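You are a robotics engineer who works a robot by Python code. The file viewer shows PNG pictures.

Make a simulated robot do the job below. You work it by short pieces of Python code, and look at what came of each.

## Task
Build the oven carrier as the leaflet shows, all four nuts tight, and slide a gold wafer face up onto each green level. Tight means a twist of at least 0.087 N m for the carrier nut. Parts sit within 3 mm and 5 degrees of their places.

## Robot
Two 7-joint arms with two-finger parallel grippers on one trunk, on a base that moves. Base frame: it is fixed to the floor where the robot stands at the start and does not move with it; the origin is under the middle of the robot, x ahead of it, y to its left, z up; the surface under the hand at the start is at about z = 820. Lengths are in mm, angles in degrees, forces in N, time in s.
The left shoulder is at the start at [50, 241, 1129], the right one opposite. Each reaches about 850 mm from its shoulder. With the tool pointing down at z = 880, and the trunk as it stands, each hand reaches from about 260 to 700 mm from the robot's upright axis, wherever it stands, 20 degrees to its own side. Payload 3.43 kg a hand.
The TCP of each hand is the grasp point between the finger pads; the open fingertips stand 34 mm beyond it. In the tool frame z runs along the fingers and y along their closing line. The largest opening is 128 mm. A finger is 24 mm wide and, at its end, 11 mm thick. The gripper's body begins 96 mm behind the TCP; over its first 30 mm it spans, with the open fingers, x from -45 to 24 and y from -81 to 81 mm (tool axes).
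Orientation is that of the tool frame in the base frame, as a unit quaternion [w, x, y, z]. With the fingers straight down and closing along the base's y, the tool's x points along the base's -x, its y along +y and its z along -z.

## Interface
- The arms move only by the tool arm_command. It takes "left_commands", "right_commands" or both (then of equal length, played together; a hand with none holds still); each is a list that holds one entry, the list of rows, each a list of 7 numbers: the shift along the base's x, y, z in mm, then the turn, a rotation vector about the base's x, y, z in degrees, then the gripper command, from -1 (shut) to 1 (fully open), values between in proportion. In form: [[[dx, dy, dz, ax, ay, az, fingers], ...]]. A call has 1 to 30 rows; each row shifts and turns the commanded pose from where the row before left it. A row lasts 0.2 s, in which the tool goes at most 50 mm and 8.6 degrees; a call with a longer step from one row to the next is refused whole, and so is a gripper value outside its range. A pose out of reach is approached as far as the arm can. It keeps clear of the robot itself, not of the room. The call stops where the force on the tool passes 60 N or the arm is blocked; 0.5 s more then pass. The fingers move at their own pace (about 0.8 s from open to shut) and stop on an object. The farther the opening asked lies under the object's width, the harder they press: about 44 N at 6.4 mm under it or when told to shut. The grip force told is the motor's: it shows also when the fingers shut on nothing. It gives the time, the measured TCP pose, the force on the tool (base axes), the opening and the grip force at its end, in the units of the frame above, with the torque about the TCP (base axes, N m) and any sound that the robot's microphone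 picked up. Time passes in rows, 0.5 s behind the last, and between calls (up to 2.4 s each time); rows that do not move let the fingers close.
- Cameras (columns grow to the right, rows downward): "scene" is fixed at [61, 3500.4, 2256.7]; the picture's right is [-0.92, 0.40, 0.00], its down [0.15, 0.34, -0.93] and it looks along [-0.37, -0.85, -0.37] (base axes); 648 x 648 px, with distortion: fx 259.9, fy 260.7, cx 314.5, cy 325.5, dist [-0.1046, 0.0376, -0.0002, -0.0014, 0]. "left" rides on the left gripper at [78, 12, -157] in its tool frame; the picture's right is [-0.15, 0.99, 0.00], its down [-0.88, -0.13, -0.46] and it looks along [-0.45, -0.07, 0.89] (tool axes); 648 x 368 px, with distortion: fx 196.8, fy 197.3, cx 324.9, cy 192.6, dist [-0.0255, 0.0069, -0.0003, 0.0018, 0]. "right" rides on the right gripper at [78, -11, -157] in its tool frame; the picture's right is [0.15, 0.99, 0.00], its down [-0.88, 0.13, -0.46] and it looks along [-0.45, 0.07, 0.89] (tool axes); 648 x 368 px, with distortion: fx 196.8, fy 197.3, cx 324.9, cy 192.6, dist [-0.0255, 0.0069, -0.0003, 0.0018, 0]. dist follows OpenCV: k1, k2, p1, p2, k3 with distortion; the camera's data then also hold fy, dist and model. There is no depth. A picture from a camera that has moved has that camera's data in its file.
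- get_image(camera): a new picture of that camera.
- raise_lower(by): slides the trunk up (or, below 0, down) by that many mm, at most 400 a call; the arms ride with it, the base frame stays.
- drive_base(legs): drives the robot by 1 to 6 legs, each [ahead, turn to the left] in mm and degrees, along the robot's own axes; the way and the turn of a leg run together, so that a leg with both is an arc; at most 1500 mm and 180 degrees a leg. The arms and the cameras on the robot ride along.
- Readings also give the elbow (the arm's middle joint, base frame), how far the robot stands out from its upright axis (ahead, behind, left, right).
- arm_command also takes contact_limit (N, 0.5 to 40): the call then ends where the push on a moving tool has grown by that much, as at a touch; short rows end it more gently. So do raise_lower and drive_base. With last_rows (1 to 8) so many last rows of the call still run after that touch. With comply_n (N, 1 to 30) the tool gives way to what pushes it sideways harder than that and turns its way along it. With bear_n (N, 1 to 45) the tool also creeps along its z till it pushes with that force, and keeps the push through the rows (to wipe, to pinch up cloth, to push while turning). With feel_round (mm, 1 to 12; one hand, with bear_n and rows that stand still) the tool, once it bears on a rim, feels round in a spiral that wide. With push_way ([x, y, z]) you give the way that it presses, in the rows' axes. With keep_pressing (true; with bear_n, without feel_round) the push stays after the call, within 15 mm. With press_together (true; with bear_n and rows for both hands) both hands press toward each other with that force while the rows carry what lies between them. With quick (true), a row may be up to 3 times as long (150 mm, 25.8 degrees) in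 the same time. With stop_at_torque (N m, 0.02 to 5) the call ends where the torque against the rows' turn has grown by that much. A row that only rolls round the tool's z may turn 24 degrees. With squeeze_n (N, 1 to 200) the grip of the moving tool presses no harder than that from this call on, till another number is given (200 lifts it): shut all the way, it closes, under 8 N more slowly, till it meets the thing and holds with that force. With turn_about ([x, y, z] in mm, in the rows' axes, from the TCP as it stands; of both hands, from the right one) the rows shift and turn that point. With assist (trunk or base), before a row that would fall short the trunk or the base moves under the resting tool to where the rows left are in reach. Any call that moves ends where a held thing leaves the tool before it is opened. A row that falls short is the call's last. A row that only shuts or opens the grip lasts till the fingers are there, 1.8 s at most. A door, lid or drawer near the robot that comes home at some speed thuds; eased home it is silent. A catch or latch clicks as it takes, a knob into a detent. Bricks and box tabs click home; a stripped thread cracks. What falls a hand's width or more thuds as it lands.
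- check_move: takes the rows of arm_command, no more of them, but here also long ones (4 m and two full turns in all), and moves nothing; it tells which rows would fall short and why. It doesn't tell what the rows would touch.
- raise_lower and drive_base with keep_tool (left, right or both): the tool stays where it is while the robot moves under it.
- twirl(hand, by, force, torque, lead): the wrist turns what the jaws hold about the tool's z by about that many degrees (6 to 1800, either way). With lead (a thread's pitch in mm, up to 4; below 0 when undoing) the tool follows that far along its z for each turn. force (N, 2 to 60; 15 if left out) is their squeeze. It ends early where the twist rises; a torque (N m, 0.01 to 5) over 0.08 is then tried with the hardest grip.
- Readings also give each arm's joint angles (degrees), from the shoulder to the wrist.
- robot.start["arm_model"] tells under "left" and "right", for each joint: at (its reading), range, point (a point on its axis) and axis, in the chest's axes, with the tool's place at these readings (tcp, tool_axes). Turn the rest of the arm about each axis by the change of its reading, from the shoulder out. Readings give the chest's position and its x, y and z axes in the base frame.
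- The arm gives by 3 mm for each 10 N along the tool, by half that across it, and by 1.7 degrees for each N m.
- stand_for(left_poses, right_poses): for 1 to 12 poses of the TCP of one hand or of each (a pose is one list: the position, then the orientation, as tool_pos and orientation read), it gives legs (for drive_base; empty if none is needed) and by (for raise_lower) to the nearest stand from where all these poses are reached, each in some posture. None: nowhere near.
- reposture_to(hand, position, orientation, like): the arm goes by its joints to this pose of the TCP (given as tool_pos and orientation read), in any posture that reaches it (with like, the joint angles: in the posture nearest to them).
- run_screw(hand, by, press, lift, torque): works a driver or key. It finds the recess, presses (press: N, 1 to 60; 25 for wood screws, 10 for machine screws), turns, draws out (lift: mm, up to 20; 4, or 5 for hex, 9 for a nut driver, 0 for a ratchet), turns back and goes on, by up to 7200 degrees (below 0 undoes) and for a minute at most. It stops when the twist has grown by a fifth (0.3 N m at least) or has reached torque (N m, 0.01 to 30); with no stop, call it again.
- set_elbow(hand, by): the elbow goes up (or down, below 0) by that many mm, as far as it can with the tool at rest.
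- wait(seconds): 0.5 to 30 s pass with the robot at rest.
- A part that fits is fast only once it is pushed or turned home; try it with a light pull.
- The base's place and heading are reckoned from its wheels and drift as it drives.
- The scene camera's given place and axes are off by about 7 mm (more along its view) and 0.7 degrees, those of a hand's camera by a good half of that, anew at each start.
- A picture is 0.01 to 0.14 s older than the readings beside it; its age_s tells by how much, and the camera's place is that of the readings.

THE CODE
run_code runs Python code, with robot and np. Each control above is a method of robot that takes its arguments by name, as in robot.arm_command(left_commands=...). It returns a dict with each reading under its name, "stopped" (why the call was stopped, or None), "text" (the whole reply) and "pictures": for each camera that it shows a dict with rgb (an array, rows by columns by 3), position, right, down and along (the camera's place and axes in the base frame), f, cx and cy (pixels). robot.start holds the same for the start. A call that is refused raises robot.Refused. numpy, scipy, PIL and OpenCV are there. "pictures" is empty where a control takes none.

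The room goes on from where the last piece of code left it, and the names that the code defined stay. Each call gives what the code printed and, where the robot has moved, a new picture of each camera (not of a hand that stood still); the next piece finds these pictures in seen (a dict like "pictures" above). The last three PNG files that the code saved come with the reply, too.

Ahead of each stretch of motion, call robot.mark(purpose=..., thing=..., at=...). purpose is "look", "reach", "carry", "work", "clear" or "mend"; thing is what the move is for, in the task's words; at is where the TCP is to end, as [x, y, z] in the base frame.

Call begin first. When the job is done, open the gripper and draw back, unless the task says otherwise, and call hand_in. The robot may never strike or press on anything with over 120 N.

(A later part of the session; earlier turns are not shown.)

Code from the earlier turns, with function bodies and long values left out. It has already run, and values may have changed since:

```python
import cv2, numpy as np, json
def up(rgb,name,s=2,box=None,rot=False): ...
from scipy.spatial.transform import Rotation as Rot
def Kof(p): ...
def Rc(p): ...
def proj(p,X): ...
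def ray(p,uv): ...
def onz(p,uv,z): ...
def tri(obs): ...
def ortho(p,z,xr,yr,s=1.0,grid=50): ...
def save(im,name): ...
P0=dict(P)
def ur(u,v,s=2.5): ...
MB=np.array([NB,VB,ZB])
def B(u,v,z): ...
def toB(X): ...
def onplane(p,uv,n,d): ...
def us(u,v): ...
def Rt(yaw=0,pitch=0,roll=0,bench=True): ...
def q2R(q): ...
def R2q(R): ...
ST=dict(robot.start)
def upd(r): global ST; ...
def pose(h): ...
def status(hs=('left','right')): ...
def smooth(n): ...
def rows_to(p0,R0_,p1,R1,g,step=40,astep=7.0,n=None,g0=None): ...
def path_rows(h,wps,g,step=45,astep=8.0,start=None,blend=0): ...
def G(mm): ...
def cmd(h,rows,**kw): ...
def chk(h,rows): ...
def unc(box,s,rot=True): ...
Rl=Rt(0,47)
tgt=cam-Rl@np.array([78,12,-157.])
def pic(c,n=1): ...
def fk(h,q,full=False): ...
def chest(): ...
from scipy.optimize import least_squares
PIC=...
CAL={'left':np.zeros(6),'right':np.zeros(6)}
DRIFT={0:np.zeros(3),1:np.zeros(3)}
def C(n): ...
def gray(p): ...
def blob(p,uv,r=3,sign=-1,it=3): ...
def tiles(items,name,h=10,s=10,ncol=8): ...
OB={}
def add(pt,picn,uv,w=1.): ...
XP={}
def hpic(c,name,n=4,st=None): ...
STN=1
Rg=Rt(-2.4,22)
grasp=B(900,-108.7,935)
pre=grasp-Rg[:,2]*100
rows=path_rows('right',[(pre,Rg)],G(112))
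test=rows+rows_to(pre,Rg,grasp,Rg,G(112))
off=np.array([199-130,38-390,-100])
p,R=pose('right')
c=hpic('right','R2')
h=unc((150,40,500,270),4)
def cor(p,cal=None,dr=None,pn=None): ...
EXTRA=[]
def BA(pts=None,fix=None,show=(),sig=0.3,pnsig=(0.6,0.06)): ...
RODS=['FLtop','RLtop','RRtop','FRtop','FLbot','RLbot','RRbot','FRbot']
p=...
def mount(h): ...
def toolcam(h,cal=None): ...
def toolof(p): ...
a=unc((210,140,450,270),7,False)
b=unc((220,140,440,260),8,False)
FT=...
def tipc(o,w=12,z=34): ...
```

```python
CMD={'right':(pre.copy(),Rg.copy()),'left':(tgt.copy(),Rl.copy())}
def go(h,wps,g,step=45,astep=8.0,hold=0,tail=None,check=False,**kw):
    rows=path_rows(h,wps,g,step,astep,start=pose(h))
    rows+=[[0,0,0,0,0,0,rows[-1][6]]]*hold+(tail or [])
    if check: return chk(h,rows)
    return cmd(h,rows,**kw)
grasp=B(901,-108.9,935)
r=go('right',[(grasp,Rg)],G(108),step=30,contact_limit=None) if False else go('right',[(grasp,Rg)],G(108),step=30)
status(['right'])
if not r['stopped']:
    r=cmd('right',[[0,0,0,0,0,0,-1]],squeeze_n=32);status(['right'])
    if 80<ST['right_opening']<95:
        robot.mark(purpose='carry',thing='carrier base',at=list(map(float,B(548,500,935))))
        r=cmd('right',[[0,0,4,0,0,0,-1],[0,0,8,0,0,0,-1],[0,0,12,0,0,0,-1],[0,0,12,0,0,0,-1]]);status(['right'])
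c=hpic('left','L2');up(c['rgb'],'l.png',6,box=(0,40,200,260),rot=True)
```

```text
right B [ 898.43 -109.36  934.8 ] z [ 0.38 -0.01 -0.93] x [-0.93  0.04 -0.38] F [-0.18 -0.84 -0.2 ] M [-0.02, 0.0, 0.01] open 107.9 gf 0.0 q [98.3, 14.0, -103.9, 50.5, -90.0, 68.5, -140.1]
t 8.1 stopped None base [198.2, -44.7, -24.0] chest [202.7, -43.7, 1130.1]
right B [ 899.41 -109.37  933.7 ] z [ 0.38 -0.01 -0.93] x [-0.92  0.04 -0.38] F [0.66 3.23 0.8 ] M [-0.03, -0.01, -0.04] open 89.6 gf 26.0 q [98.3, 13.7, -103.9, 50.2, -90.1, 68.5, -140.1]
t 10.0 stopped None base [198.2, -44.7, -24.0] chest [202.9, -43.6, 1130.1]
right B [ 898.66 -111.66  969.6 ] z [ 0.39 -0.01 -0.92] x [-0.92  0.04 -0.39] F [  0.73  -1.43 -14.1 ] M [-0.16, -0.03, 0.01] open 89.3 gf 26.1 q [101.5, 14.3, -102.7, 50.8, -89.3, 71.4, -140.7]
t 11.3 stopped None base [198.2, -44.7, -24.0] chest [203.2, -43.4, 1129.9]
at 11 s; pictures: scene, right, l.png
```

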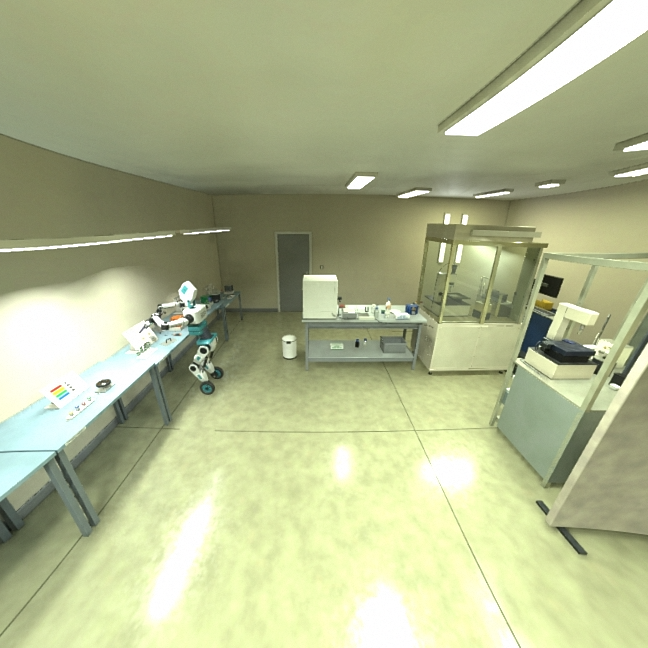

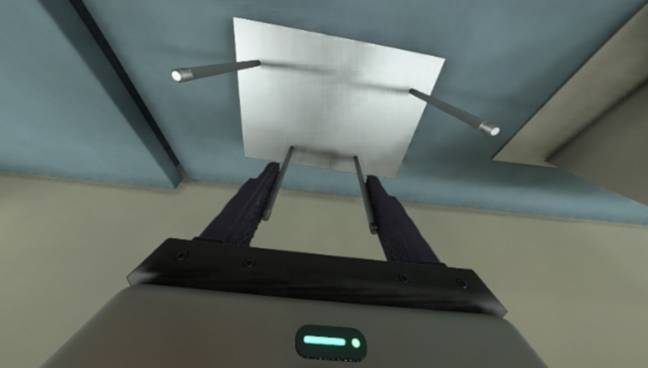

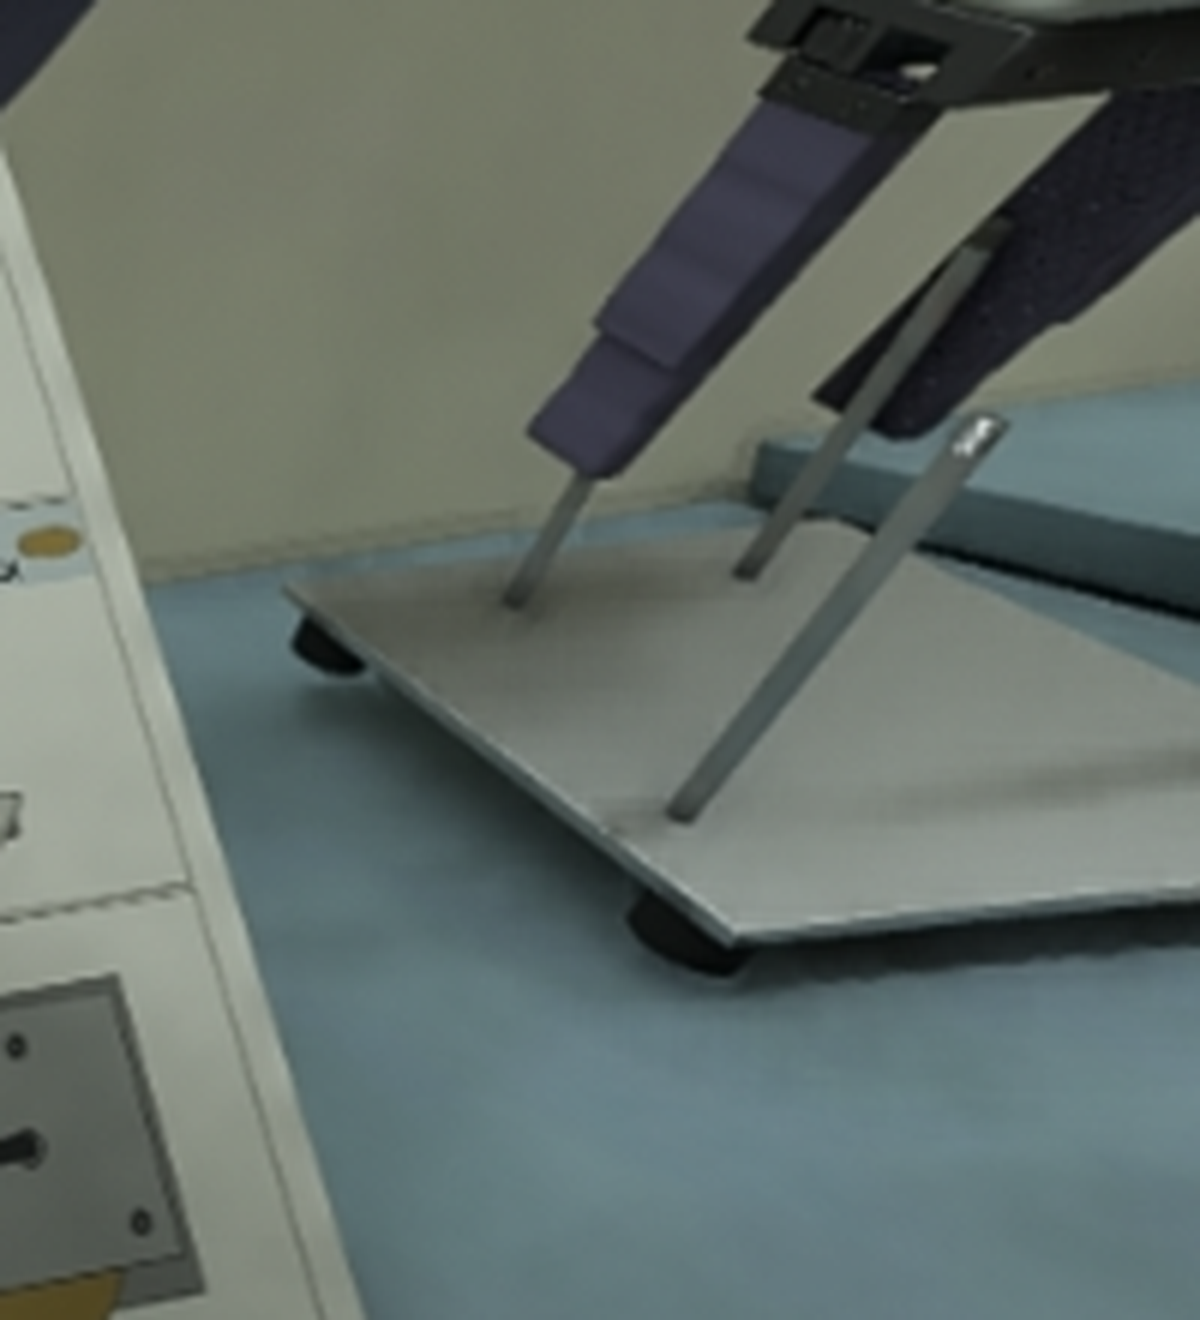

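```python
c3=hpic('right','R3')
# model of the base: origin under the middle of the rear rods on the plate's top, x to the rear, y to the left
HR=131.3
BM={'RLbot':(0,42.2,0),'RRbot':(0,-42.2,0),'FLbot':(-86.7,82.5,0),'FRbot':(-86.7,-82.5,0),'cFL':(-119.5,105,0),'cFR':(-119.5,-105,0),'cRL':(24,105,0),'cRR':(24,-105,0)}
for k in('FL','FR','RL','RR'): BM[k+'top']=BM[k+'bot'][:2]+(HR,)
BM={k:np.array(v,float) for k,v in BM.items()}
def fitpose(obs,t0,rv0=(0,0,0),M=BM):
    def res(x):
        R=MB.T@Rot.from_rotvec(x[3:],degrees=True).as_matrix();t=B(*x[:3])
        return np.concatenate([proj(p,t+R@M[k])-np.array(uv) for p,k,uv in obs])
    S=least_squares(res,np.r_[t0,rv0],loss='soft_l1');return S.x,S.fun.reshape(-1,2)
l=unc((0,40,200,260),6);c2=C('L2')
o=[(c3,'cFR',(233,16.5)),(c3,'cFL',(445,59)),(c3,'cRR',(244.5,156)),(c3,'cRL',(395,179)),(c3,'FRbot',(258,63)),(c3,'FLbot',(412,91.5)),(c3,'FRtop',(177,75.5)),(c3,'FLtop',(495,131.5)),
(c2,'cFL',l(734,935)),(c2,'cRL',l(283,583)),(c2,'FLbot',l(682,815)),(c2,'RLbot',l(514,602)),(c2,'RRbot',l(746,573)),(c2,'FLtop',l(990,420)),(c2,'RRtop',l(997,220))]
x,e=fitpose(o,[900,-109,880]);print(x,e.T)
Rb=MB.T@Rot.from_rotvec(x[3:],degrees=True).as_matrix();tb=B(*x[:3])
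for k,v in {'footFL':(-112,90,-25),'footFR':(-112,-90,-25),'footRL':(10,90,-25),'com':(-48,0,0)}.items(): print(k,toB(tb+Rb@np.array(v)))
tp,tR=toolof(PIC['R3'])
for k in('RLbot','RLtop','RRbot','RRtop'): print(k,tR.T@(tb+Rb@BM[k]-tp))
r=upd(robot.wait(seconds=0.5));print(r['text'])
```

```text
[ 925.22 -113.21  878.85   -0.01  -14.01   -3.27] [[-0.51  1.39 -0.36  0.02  0.07 -0.19  0.68 -0.82 -0.5  -0.13  0.61  0.26  0.3   0.73  0.22]
 [-0.08 -0.27  0.67 -0.08 -0.73 -1.17 -0.17 -1.24  2.17  1.2   0.78  0.66  0.39  1.01  0.44]]
footFL [827.88 -17.2  828.11]
footFR [ 817.69 -196.91  826.87]
footRL [946.05 -24.1  857.63]
com [ 878.73 -110.5   867.23]
RLbot [10.34 42.35 92.79]
RLtop [ -9.4   42.18 -37.02]
RRbot [ 11.73 -42.04  92.69]
RRtop [ -8.02 -42.21 -37.12]
clock: 11.8
left_tool_pos: [861.2, 31.2, 1054.9]
left_orientation: [0.39, 0.189, 0.898, -0.079]
left_ft_force: [0.4, -0.1, 0.1]
left_mean force: [-0.03, 0.14, -0.21]
left_moment: [0.03, 0.04, -0.03]
left_opening: 127.9
left_grip_force: 0.1
left_joint angles: [109.4, 70.1, -96.3, 113.3, -113.6, 65.4, -130.5]
left_elbow: [570.0, 367.9, 1170.0]
right_tool_pos: [779.0, -461.3, 970.5]
right_orientation: [0.188, 0.221, 0.956, -0.043]
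right_ft_force: [-0.8, -1.5, -14.6]
right_mean force: [0.23, -0.18, -15.74]
right_moment: [0.12, -0.11, -0.03]
right_opening: 89.6
right_grip_force: 26.4
right_joint angles: [101.5, 13.9, -102.6, 50.1, -88.9, 72.0, -141.1]
right_elbow: [399.4, -458.0, 1185.5]
trunk travel left (down, up): [-300.0, 101.0]
robot x, y, heading: [198.2, -44.7, -24.0]
stands out: [724.0, 280.0, 589.0, 366.0]
chest position: [202.9, -43.2, 1129.9]
chest axes: [[0.9111, -0.4121, -0.0016], [0.4121, 0.9111, 0.0004], [0.0013, -0.001, 1.0]]
at 12 s; pictures: scene
```

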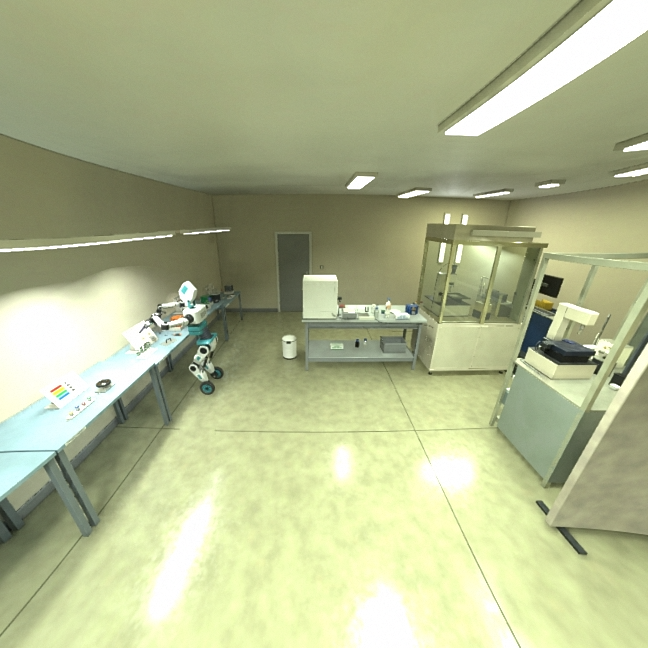

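```python
r=cmd('right',[[0,0,0,0,0,0,-1]]*3+[[0,0,6,0,0,0,-1],[0,0,12,0,0,0,-1],[0,0,14,0,0,0,-1],[0,0,10,0,0,0,-1]]+[[0,0,0,0,0,0,-1]]*3,squeeze_n=200);status(['right']);print(ST['right_mean force'])
c4=hpic('right','R4');hpic('left','L3')
up(np.vstack([PIC['R3']['rgb'][:260,140:540],PIC['R4']['rgb'][:260,140:540]]),'r.png',3)
up(PIC['L3']['rgb'],'l.png',5,box=(0,40,200,260),rot=True)
```

```text
right B [ 898.92 -108.49 1014.3 ] z [ 0.38 -0.02 -0.92] x [-0.92  0.04 -0.38] F [  0.35   0.7  -15.7 ] M [-0.12, -0.22, 0.03] open 89.7 gf 43.7 q [104.8, 12.1, -100.9, 46.4, -87.3, 76.2, -143.7]
t 14.5 stopped None base [198.2, -44.7, -24.0] chest [202.9, -43.3, 1129.9]
[0.08, 0.07, -15.81]
at 15 s; pictures: scene, right, r.png, l.png
```

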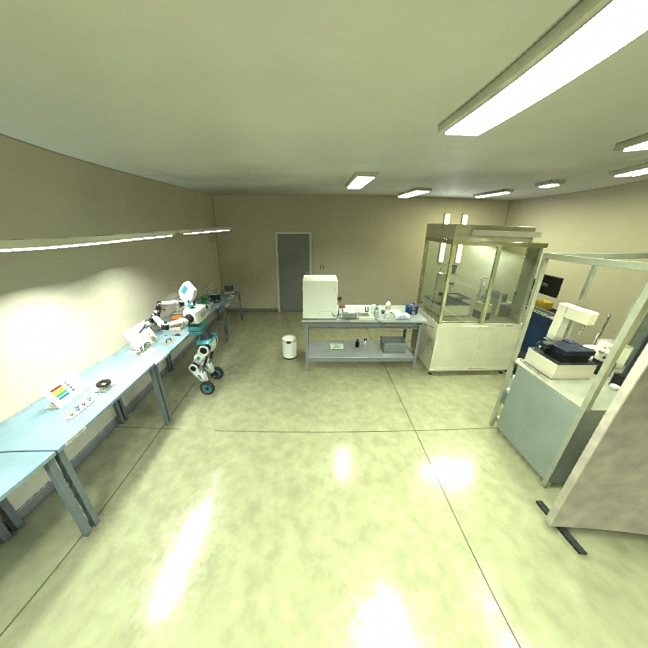

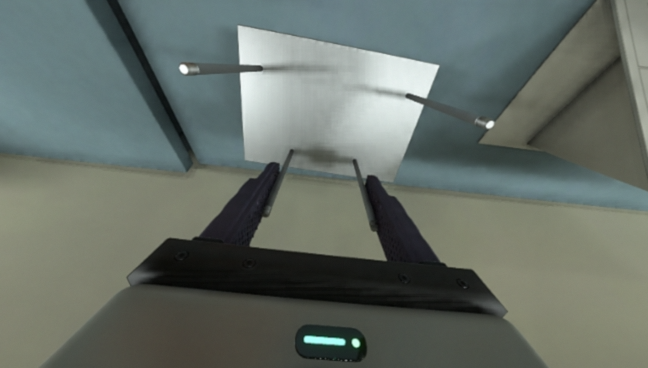

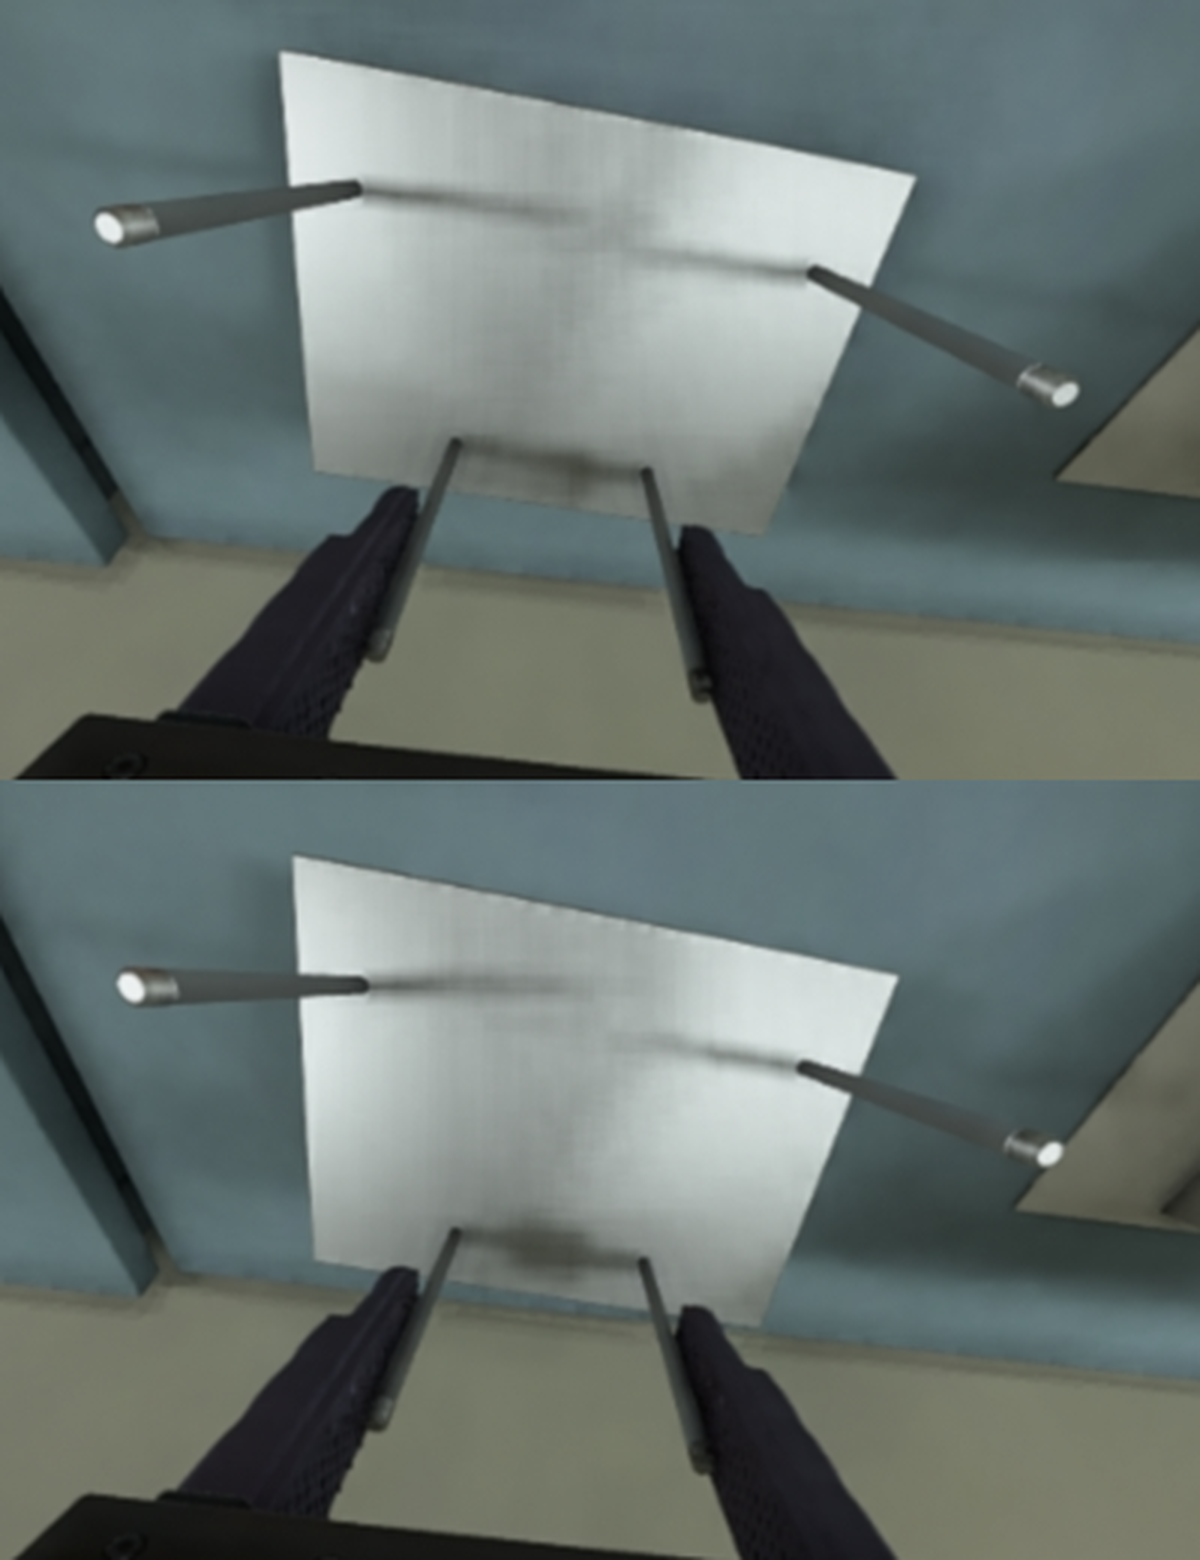

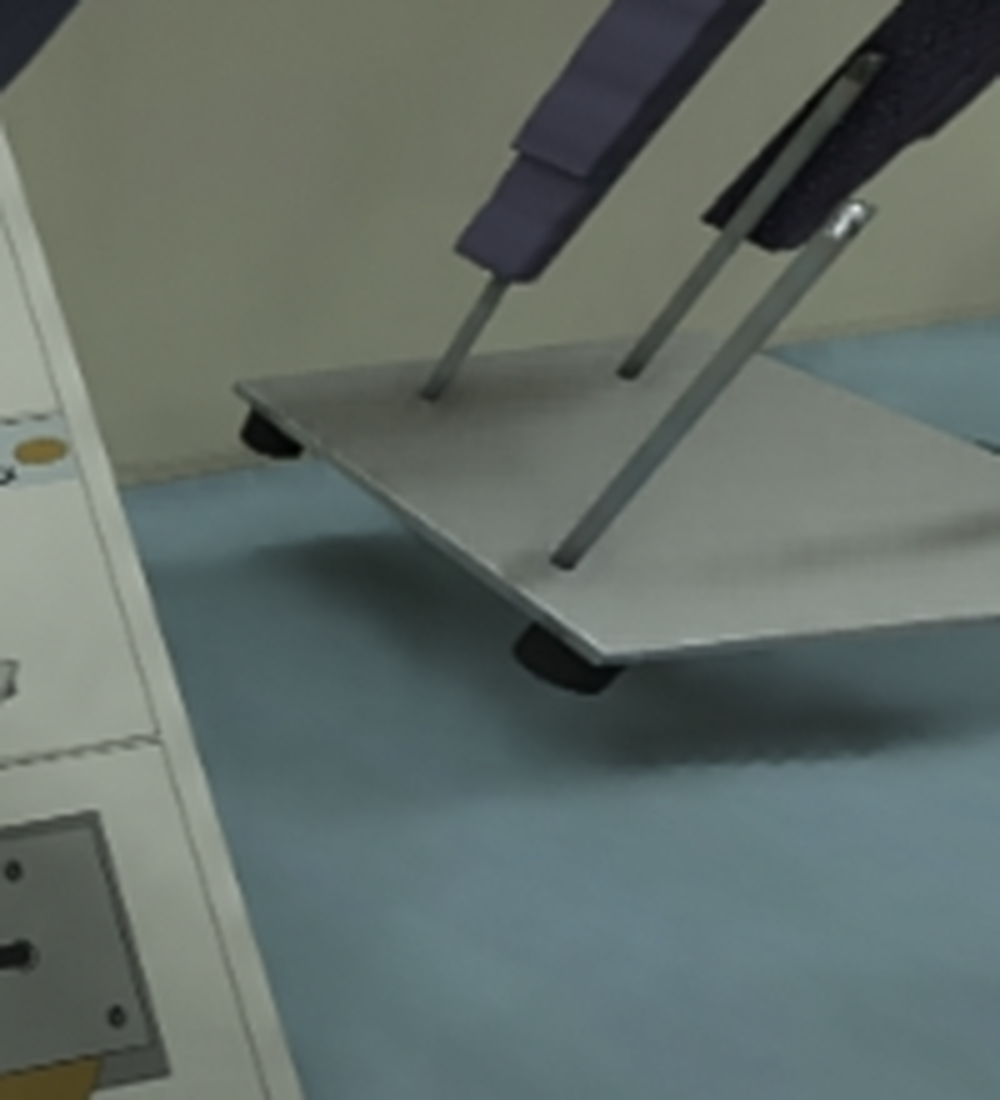

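```python
def basefit(name,x0):
    c=C(name);g=gray(c)
    # edge fit of the plate outline and the front rods, from a start pose
    x=np.array(x0,float)
    segs=[('cFL','cFR'),('cFR','cRR'),('cRL','cFL')]
    for it in range(3):
        R=MB.T@Rot.from_rotvec(x[3:],degrees=True).as_matrix();t=B(*x[:3]);M=[]
        for a,b in segs:
            for s in np.linspace(.04,.96,24):
                X=BM[a]+(BM[b]-BM[a])*s;m=edge(c,g,t+R@X,R@(BM[b]-BM[a]),4 if it==0 else 2)
                if m: M.append((X,)+m)
        def res(x):
            R=MB.T@Rot.from_rotvec(x[3:],degrees=True).as_matrix();t=B(*x[:3])
            uv=proj(c,t+np.array([m[0] for m in M])@R.T)
            return ((uv-np.array([m[1] for m in M]))*np.array([m[2] for m in M])).sum(1)
        S=least_squares(res,x,loss='cauchy',f_scale=.3);x=S.x
    return x,np.median(np.abs(S.fun))
from scipy.ndimage import map_coordinates
def edge(c,g,X,D,w=2,pol=0,thr=4):
    u=proj(c,X);u2=proj(c,X+D/np.linalg.norm(D)*.5);d=(u2-u)/np.linalg.norm(u2-u);n=np.array([-d[1],d[0]])
    if not(3<u[0]<644 and 3<u[1]<364): return None
    s=np.arange(-w-1,w+1.01,.25)
    pr=np.mean([map_coordinates(g,[u[1]+s*n[1]+k*d[1],u[0]+s*n[0]+k*d[0]],order=1) for k in(-1,0,1)],0)
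    gr=pr[4:]-pr[:-4];s=s[2:-2];gr=np.abs(gr) if pol==0 else gr*pol
    i=np.argmax(np.where(np.abs(s)<=w,gr,-1e9))
    if gr[i]<thr: return None
    j=slice(max(0,i-4),i+5);ww=np.clip(gr[j]-.4*gr[i],0,None)
    return u+n*(ww*s[j]).sum()/ww.sum(),n
def intool(name,x):
    tp,tR=toolof(PIC[name]);R=MB.T@Rot.from_rotvec(x[3:],degrees=True).as_matrix();return tR.T@(B(*x[:3])-tp),tR.T@R
def fromtool(tp,tR,rel):
    return np.r_[toB(tp+tR@rel[0]),Rot.from_matrix(MB@tR@rel[1]).as_rotvec(degrees=True)]
o=[(c4,'cFR',(237,24.7)),(c4,'cFL',(439,65)),(c4,'cRR',(244.5,159.5)),(c4,'cRL',(393,182)),(c4,'FRbot',(260.5,68)),(c4,'FLbot',(408,95.5)),(c4,'FRtop',(183,68.5)),(c4,'FLtop',(489.5,124.2))]
x4,e=fitpose(o,[900,-109,920]);print(x4);x4,e=basefit('R4',x4);print(x4,e);rel4=intool('R4',x4);print(rel4[0],Rot.from_matrix(rel4[1]).as_euler('yxz',degrees=True))
def spline_rows(h,wps,g,n,start=None,ease=True):
    # one flowing path through way points (position, rotation[, grip]); n rows
    from scipy.interpolate import PchipInterpolator
    p,R=start if start else pose(h)
    Ps=[p]+[np.array(w[0],float) for w in wps];Rs=[R]+[w[1] for w in wps]
    rv=[Rot.from_matrix(Rs[i+1]@Rs[i].T).as_rotvec(degrees=True) for i in range(len(wps))]
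    L=np.r_[0,np.cumsum([max(np.linalg.norm(Ps[i+1]-Ps[i])/50,np.linalg.norm(rv[i])/8.6,1e-3) for i in range(len(wps))])]
    if n is None: n=int(np.ceil(L[-1]*1.35))+1
    f=PchipInterpolator(L,np.array(Ps))
    while True:
        k=min(2.5,n/3);v=np.minimum(1,np.minimum((np.arange(n)+.7)/k,(n-np.arange(n)-.3)/k)) if ease else np.ones(n)
        s=np.r_[0,np.cumsum(v)]/v.sum()*L[-1];rows=[];Rp=R;pp=p
        for si in s[1:]:
            i=min(np.searchsorted(L,si,side='left')-1,len(wps)-1);i=max(i,0)
            Rn=Rot.from_rotvec(rv[i]*(si-L[i])/(L[i+1]-L[i]),degrees=True).as_matrix()@Rs[i];pn=f(min(si,L[-1]))
            rows.append([*map(float,pn-pp),*map(float,Rot.from_matrix(Rn@Rp.T).as_rotvec(degrees=True)),float(wps[i][2] if len(wps[i])>2 else g)]);pp,Rp=pn,Rn
        a=np.array(rows)
        if np.linalg.norm(a[:,:3],axis=1).max()<49.5 and np.linalg.norm(a[:,3:6],axis=1).max()<8.5: return rows
        n+=1
def both(L,R_,**kw):
    n=max(len(L),len(R_));L=L+[[0,0,0,0,0,0,L[-1][6]]]*(n-len(L));R_=R_+[[0,0,0,0,0,0,R_[-1][6]]]*(n-len(R_))
    if kw.pop('check',False): return robot.check_move(left_commands=[L[:30]],right_commands=[R_[:30]])['text']
    for i in range(0,n,30):
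        r=upd(robot.arm_command(left_commands=[L[i:i+30]],right_commands=[R_[i:i+30]],**kw))
        if r['stopped']: print('STOPPED',r['stopped']);break
    return r
r=upd(robot.raise_lower(by=100));status()
Rc_=Rt(-2.4,20)
RR=spline_rows('right',[(B(870,-95,1190),Rc_),(B(780,-75,1205),Rc_),(B(640,-60,1205),Rc_)],-1,16)
LL=spline_rows('left',[(B(610,350,1200),Rt(80,0))],G(60),16)
t=both(LL,RR,check=True);print(len(LL),len(RR),t)
if 'every row' in t and not r['stopped']:
    r=both(LL,RR);status()
    c5=hpic('right','R5');x5,e=basefit('R5',fromtool(*toolof(PIC['R5']),rel4));rel5=intool('R5',x5);print(x5,e,rel5[0],Rot.from_matrix(rel5[1]).as_euler('yxz',degrees=True))
    hpic('left','L4')
```

```text
[ 929.87 -111.41  923.22    0.03  -16.96   -3.63]
[ 930.41 -112.88  920.55    1.29  -16.83   -3.5 ] 0.07657840587336637
[ 6.28 -1.65 96.87] [-174.48   -1.33    1.38]
left B [ 776.55  372.66 1152.4 ] z [ 0.73  0.   -0.68] x [-0.68  0.   -0.73] F [-0.13 -0.71 -0.7 ] M [0.0, -0.02, 0.0] open 127.9 gf 0.0 q [109.3, 70.1, -95.7, 113.2, -113.2, 65.8, -130.9]
right B [ 900.99 -107.48 1113.3 ] z [ 0.38 -0.02 -0.92] x [-0.92  0.04 -0.38] F [  1.08   0.03 -16.  ] M [-0.12, -0.22, 0.0] open 89.7 gf 43.0 q [105.1, 11.9, -101.0, 46.0, -87.0, 76.3, -143.9]
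t 16.2 stopped None base [198.2, -44.7, -24.0] chest [203.4, -43.9, 1226.8]
16 16 every row is in reach
left B [ 606.88  350.15 1203.4 ] z [ 0.  0. -1.] x [-0.18 -0.98 -0.  ] F [-0.21 -0.53 -0.6 ] M [0.02, -0.01, 0.02] open 59.9 gf 0.0 q [123.9, 60.1, -93.8, 102.1, -67.4, 111.0, -53.7]
right B [ 638.47  -60.12 1204.8 ] z [ 0.34 -0.01 -0.94] x [-0.94  0.04 -0.34] F [ -0.85  -0.05 -15.3 ] M [-0.17, -0.25, 0.01] open 89.7 gf 42.6 q [125.5, 30.6, -93.2, 107.5, -76.0, 90.8, -102.0]
t 20.5 stopped None base [198.2, -44.7, -24.0] chest [203.0, -44.5, 1229.2]
[ 665.07  -62.94 1110.78   -0.72  -14.47   -3.46] 0.07902462230789717 [ 6.2   0.07 96.34] [-174.66    0.89    1.06]
at 21 s; pictures: scene, right, left
```

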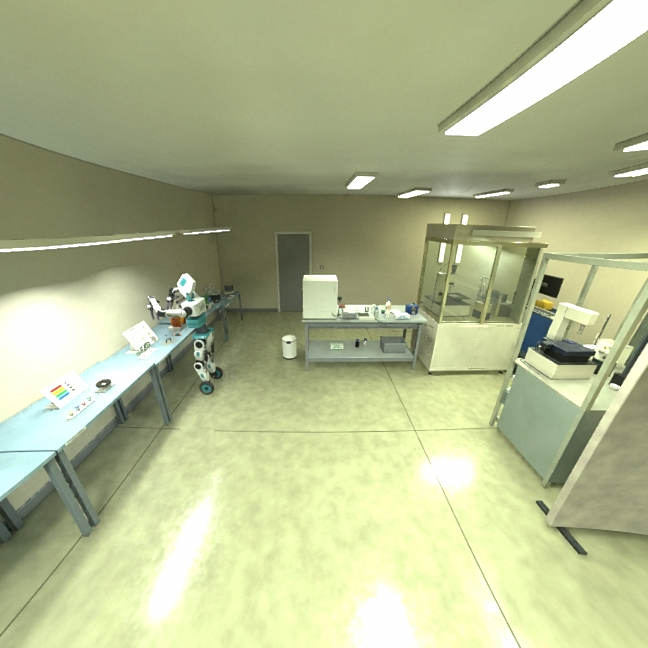

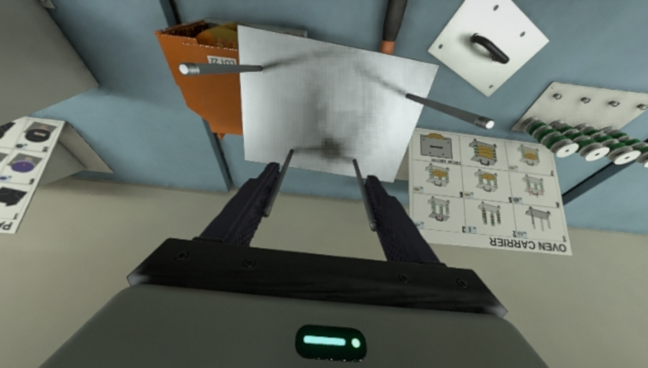

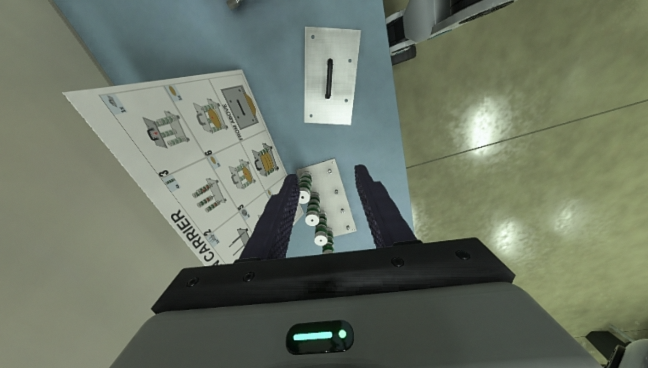

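```python
def corner(p,uv,r=4):
    g=gray(p).astype(np.float32)
    q=cv2.cornerSubPix(g,np.array([[uv]],np.float32),(r,r),(-1,-1),(3,30,.01))[0,0]
    return q.astype(float) if np.linalg.norm(q-uv)<2.5 else np.array(uv)
def propose(name,pts,fname='t.png'):
    c=C(name);out={}
    for k in pts:
        uv=proj(c,XP[k])
        if not(6<uv[0]<641 and 6<uv[1]<361): continue
        dist=np.linalg.norm(XP[k]-c['position'])
        if k[0]=='h' or k.startswith('col'): uv=blob(c,uv,int(max(2,round(197*3.2/dist+1.2))))
        elif k.startswith(('plate','tray','leafB','leafT','c')): uv=corner(c,uv,3)
        out[k]=uv
    return out
pts=['hBL','hFL','hFR','hBR','plateBL','plateFL','plateFR','plateBR','col1top','col2top','col3top','trayFL','trayFR','trayBR','leafBR','leafTL','leafx1','leafx2']
oL=propose('L4',pts);oR=propose('R5',pts)
tiles([(k,PIC['L4'],v) for k,v in oL.items()]+[('R'+k,PIC['R5'],v) for k,v in oR.items()],'t.png')
up(np.rot90(PIC['L4']['rgb'][60:280,50:380],-1).copy(),'l.png',5)
```

```text
at 21 s; pictures: t.png, l.png
```

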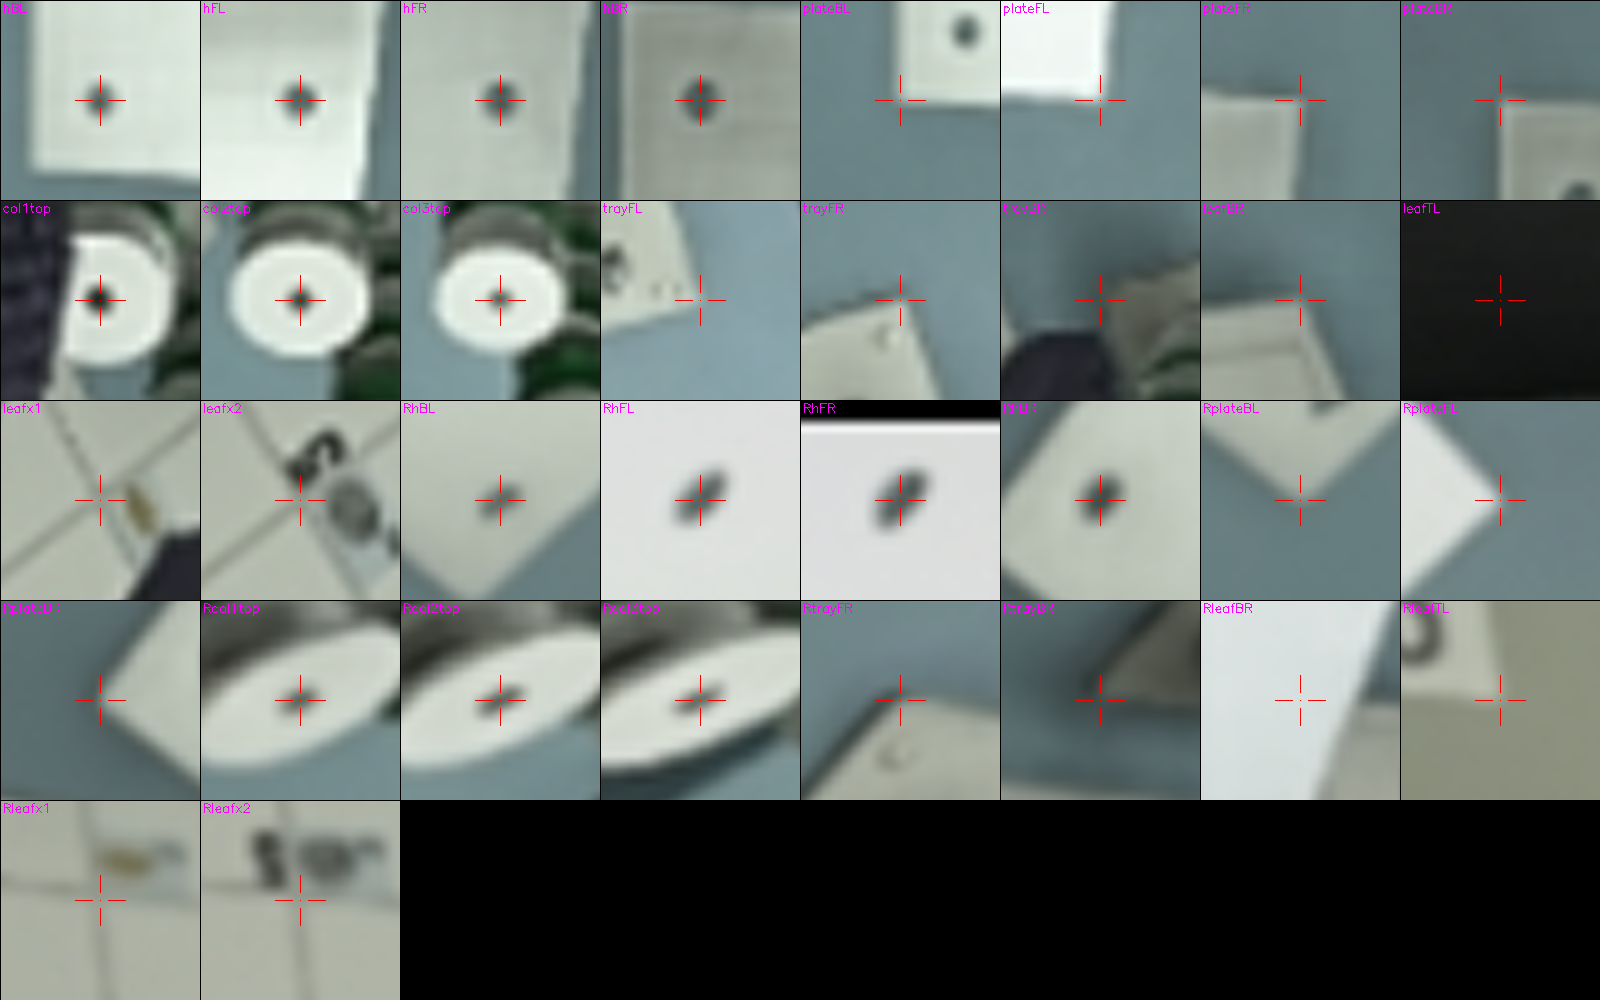

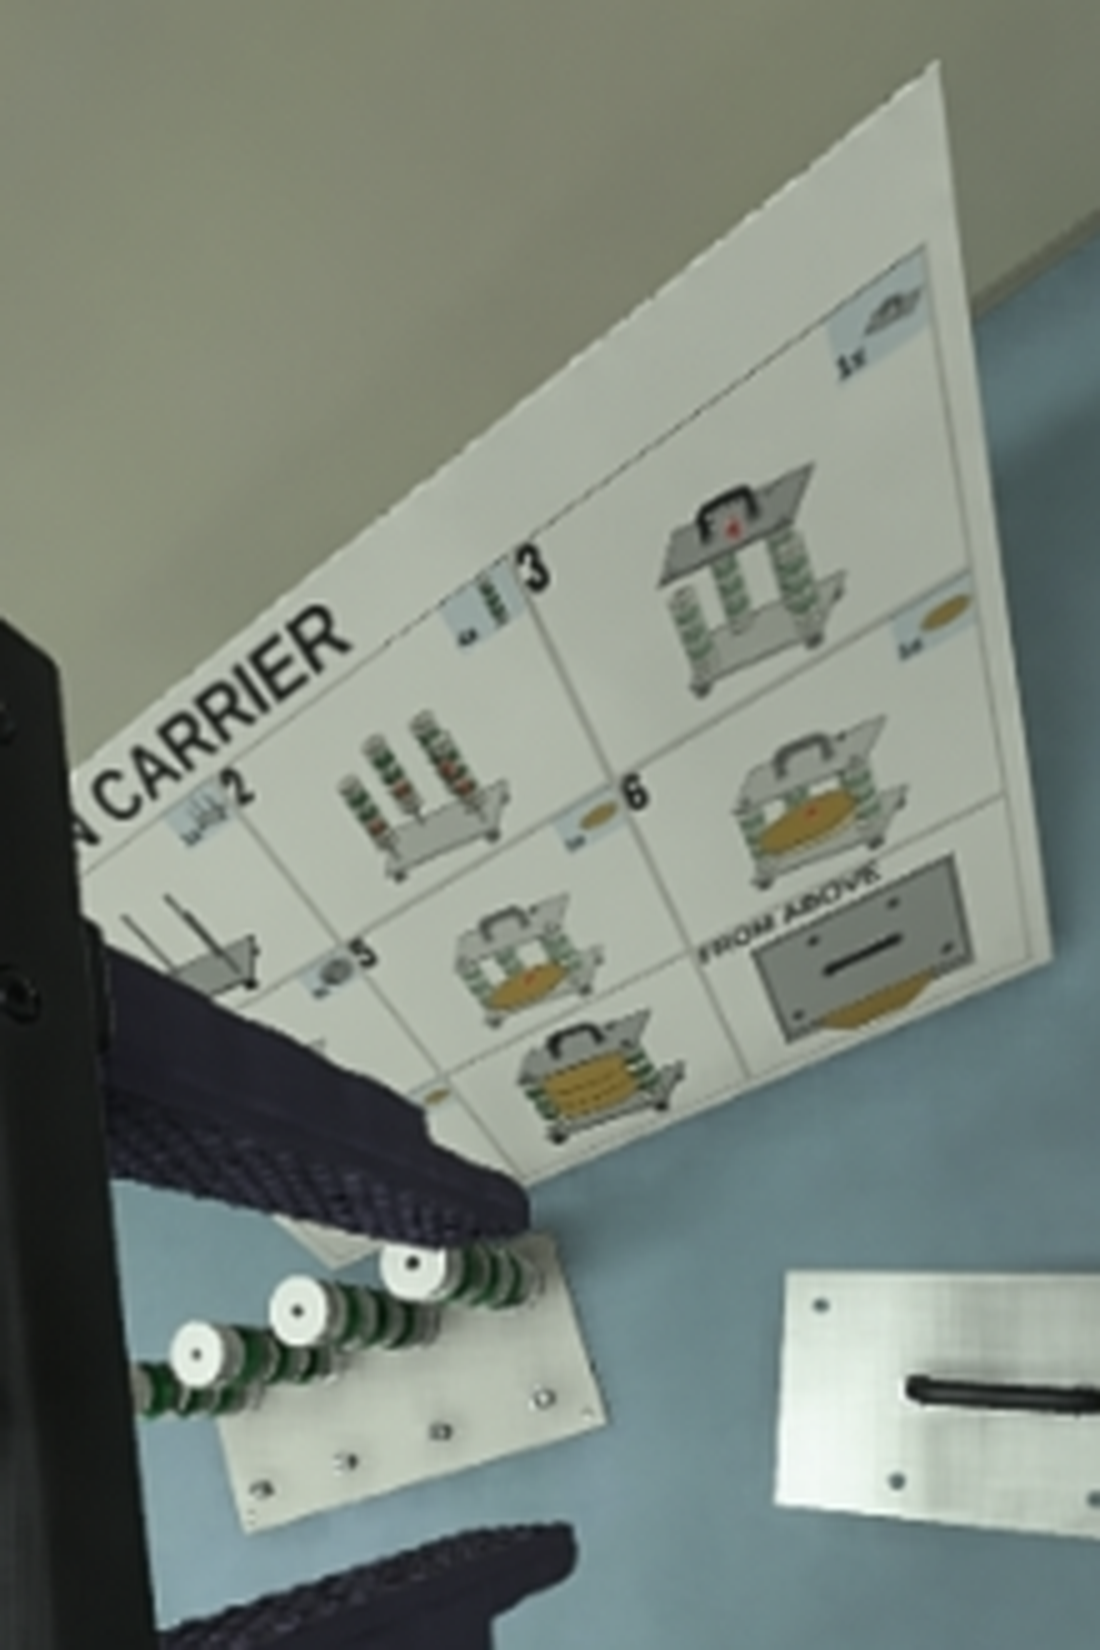

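```python
for k in ['hBL','hFL','hFR','hBR','col2top','col3top']: add(k,'L4',oL[k],2)
for k in ['plateBL','plateFL','plateFR','plateBR','trayFL','trayFR']: add(k,'L4',oL[k],.7)
add('leafBR','L4',oL['leafBR']+[.2,-.6]);add('leafx1','L4',oL['leafx1']+[-.3,-.5]);add('leafx2','L4',oL['leafx2']+[0,-.2])
for k in ['hBL','hFL','hBR','col1top','col2top','col3top']: add(k,'R5',oR[k],1.5)
for k in ['plateBL','plateFL','plateBR','trayFR','leafTL']: add(k,'R5',oR[k],.7)
add('leafx1','R5',oR['leafx1']+[-.5,-.5]);add('leafx2','R5',oR['leafx2']+[-.5,-.8])
BA(show=['hBL','hFL','hFR','hBR','plateFL','col1top','col2top','col3top','trayFL','trayFR'])
print('edge',toB(onz(C('L4'),[(383.5,10),(392,72),(405,165)],820)))
r=upd(robot.drive_base(legs=[[0,-78.5],[-359,0],[0,78.9]]));print(r['text']);status()
STN=2;DRIFT[2]=np.zeros(3)
c6=hpic('right','R6');x6,e=basefit('R6',fromtool(*toolof(PIC['R6']),rel5));rel6=intool('R6',x6);print(x6,e,rel6[0],Rot.from_matrix(rel6[1]).as_euler('yxz',degrees=True))
hpic('left','L5');print(toB(ST['robot x, y, heading'][:2]+[0]))
```

```text
cal {'left': array([-2.39, -2.29, -5.26, -0.27,  0.32, -0.23]), 'right': array([ 2.16, -1.02, -2.17, -0.22,  0.11,  0.41])} 
sd [0.94 0.93 1.03 0.09 0.08 0.1  1.39 1.28 1.15 0.09 0.09 0.12] 
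drift {0: array([ 1.17, -8.92, -0.91]), 1: array([0., 0., 0.])}
P0L rms 0.17 pn [0.21 0.23 0.3  0.01 0.   0.02] []
L1 rms 0.11 pn [ 0.14 -0.15 -0.55  0.02  0.01 -0.01] []
R2 rms 0.14 pn [-0.47  0.03  0.01 -0.01 -0.01  0.02] []
AL rms 0.19 pn [-0.26 -0.18  0.2  -0.02 -0.01  0.03] []
R1 rms 0.3 pn [-0.03 -0.02 -0.16  0.01  0.02  0.01] []
P0R rms 0.33 pn [-0.21 -0.24 -0.08 -0.03  0.03 -0.01] [('tab', array([-1.02,  0.18]))]
AR rms 0.24 pn [ 0.2  -0.05 -0.13 -0.01 -0.   -0.02] []
R5 rms 0.27 pn [ 0.42  0.38  0.34  0.02 -0.06  0.02] [('trayFR', array([-1.06,  0.04]))]
L4 rms 0.22 pn [-0.02  0.02  0.04  0.01 -0.   -0.01] []
hBL [635.81 312.68 823.83] sd [0.84 0.83 1.72]
hFL [540.22 306.54 823.19] sd [0.83 0.85 1.74]
hFR [509.83 228.17 823.02] sd [0.81 0.82 1.76]
hBR [576.41 159.01 822.93] sd [0.76 0.81 1.77]
plateFL [544.47 366.72 821.85] sd [0.94 1.06 2.06]
col1top [705.22 467.53 951.46] sd [0.99 1.07 1.38]
col2top [706.01 537.61 951.5 ] sd [1.19 1.37 1.6 ]
col3top [706.67 607.2  951.85] sd [1.38 1.73 1.74]
trayFL [613.78 706.21 827.59] sd [2.06 3.64 3.57]
trayFR [611.26 439.6  824.13] sd [1.13 1.2  2.16]
edge [[417.48 162.81 820.  ]
 [419.31 281.96 820.  ]
 [421.73 525.66 820.  ]]
clock: 29.8
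left_tool_pos: [779.3, 454.0, 1202.9]
left_orientation: [0.0, -0.498, 0.867, -0.001]
left_ft_force: [0.4, 0.4, -0.7]
left_moment: [0.01, -0.02, -0.02]
left_opening: 59.9
left_grip_force: 0.0
left_joint angles: [123.8, 60.1, -93.5, 102.2, -67.3, 111.1, -53.6]
left_elbow: [652.8, 701.7, 1326.4]
right_tool_pos: [668.3, 58.0, 1204.9]
right_orientation: [0.168, 0.192, 0.966, -0.029]
right_ft_force: [-0.2, -0.1, -15.4]
right_moment: [-0.16, -0.28, -0.05]
right_opening: 89.7
right_grip_force: 43.2
right_joint angles: [125.3, 30.7, -93.0, 107.2, -75.9, 90.9, -102.2]
right_elbow: [411.7, -151.0, 1387.9]
trunk travel left (down, up): [-400.0, 1.0]
robot x, y, heading: [292.7, 306.7, -21.2]
stands out: [469.0, 280.0, 563.0, 440.0]
chest position: [292.9, 304.6, 1228.2]
chest axes: [[0.9339, -0.3575, -0.0011], [0.3575, 0.9339, 0.0005], [0.0009, -0.0009, 1.0]]
left B [ 532.36  728.02 1202.9 ] z [ 0. -0. -1.] x [-0.12 -0.99  0.  ] F [ 0.21  0.53 -0.7 ] M [0.01, -0.02, -0.02] open 59.9 gf 0.0 q [123.8, 60.1, -93.5, 102.2, -67.3, 111.1, -53.6]
right B [ 589.18  320.7  1204.9 ] z [ 0.34  0.02 -0.94] x [-0.94 -0.02 -0.34] F [ -0.14  -0.17 -15.4 ] M [-0.16, -0.28, -0.05] open 89.7 gf 43.2 q [125.3, 30.7, -93.0, 107.2, -75.9, 90.9, -102.2]
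t 29.8 stopped None base [292.7, 306.7, -21.2] chest [292.9, 304.6, 1228.2]
[ 616.97  321.7  1110.18    0.49  -14.48    0.02] 0.11024500218480507 [ 5.12  0.69 97.16] [-174.8     0.38    1.07]
[145.43 398.23   0.  ]
at 30 s; pictures: scene, right, left
```

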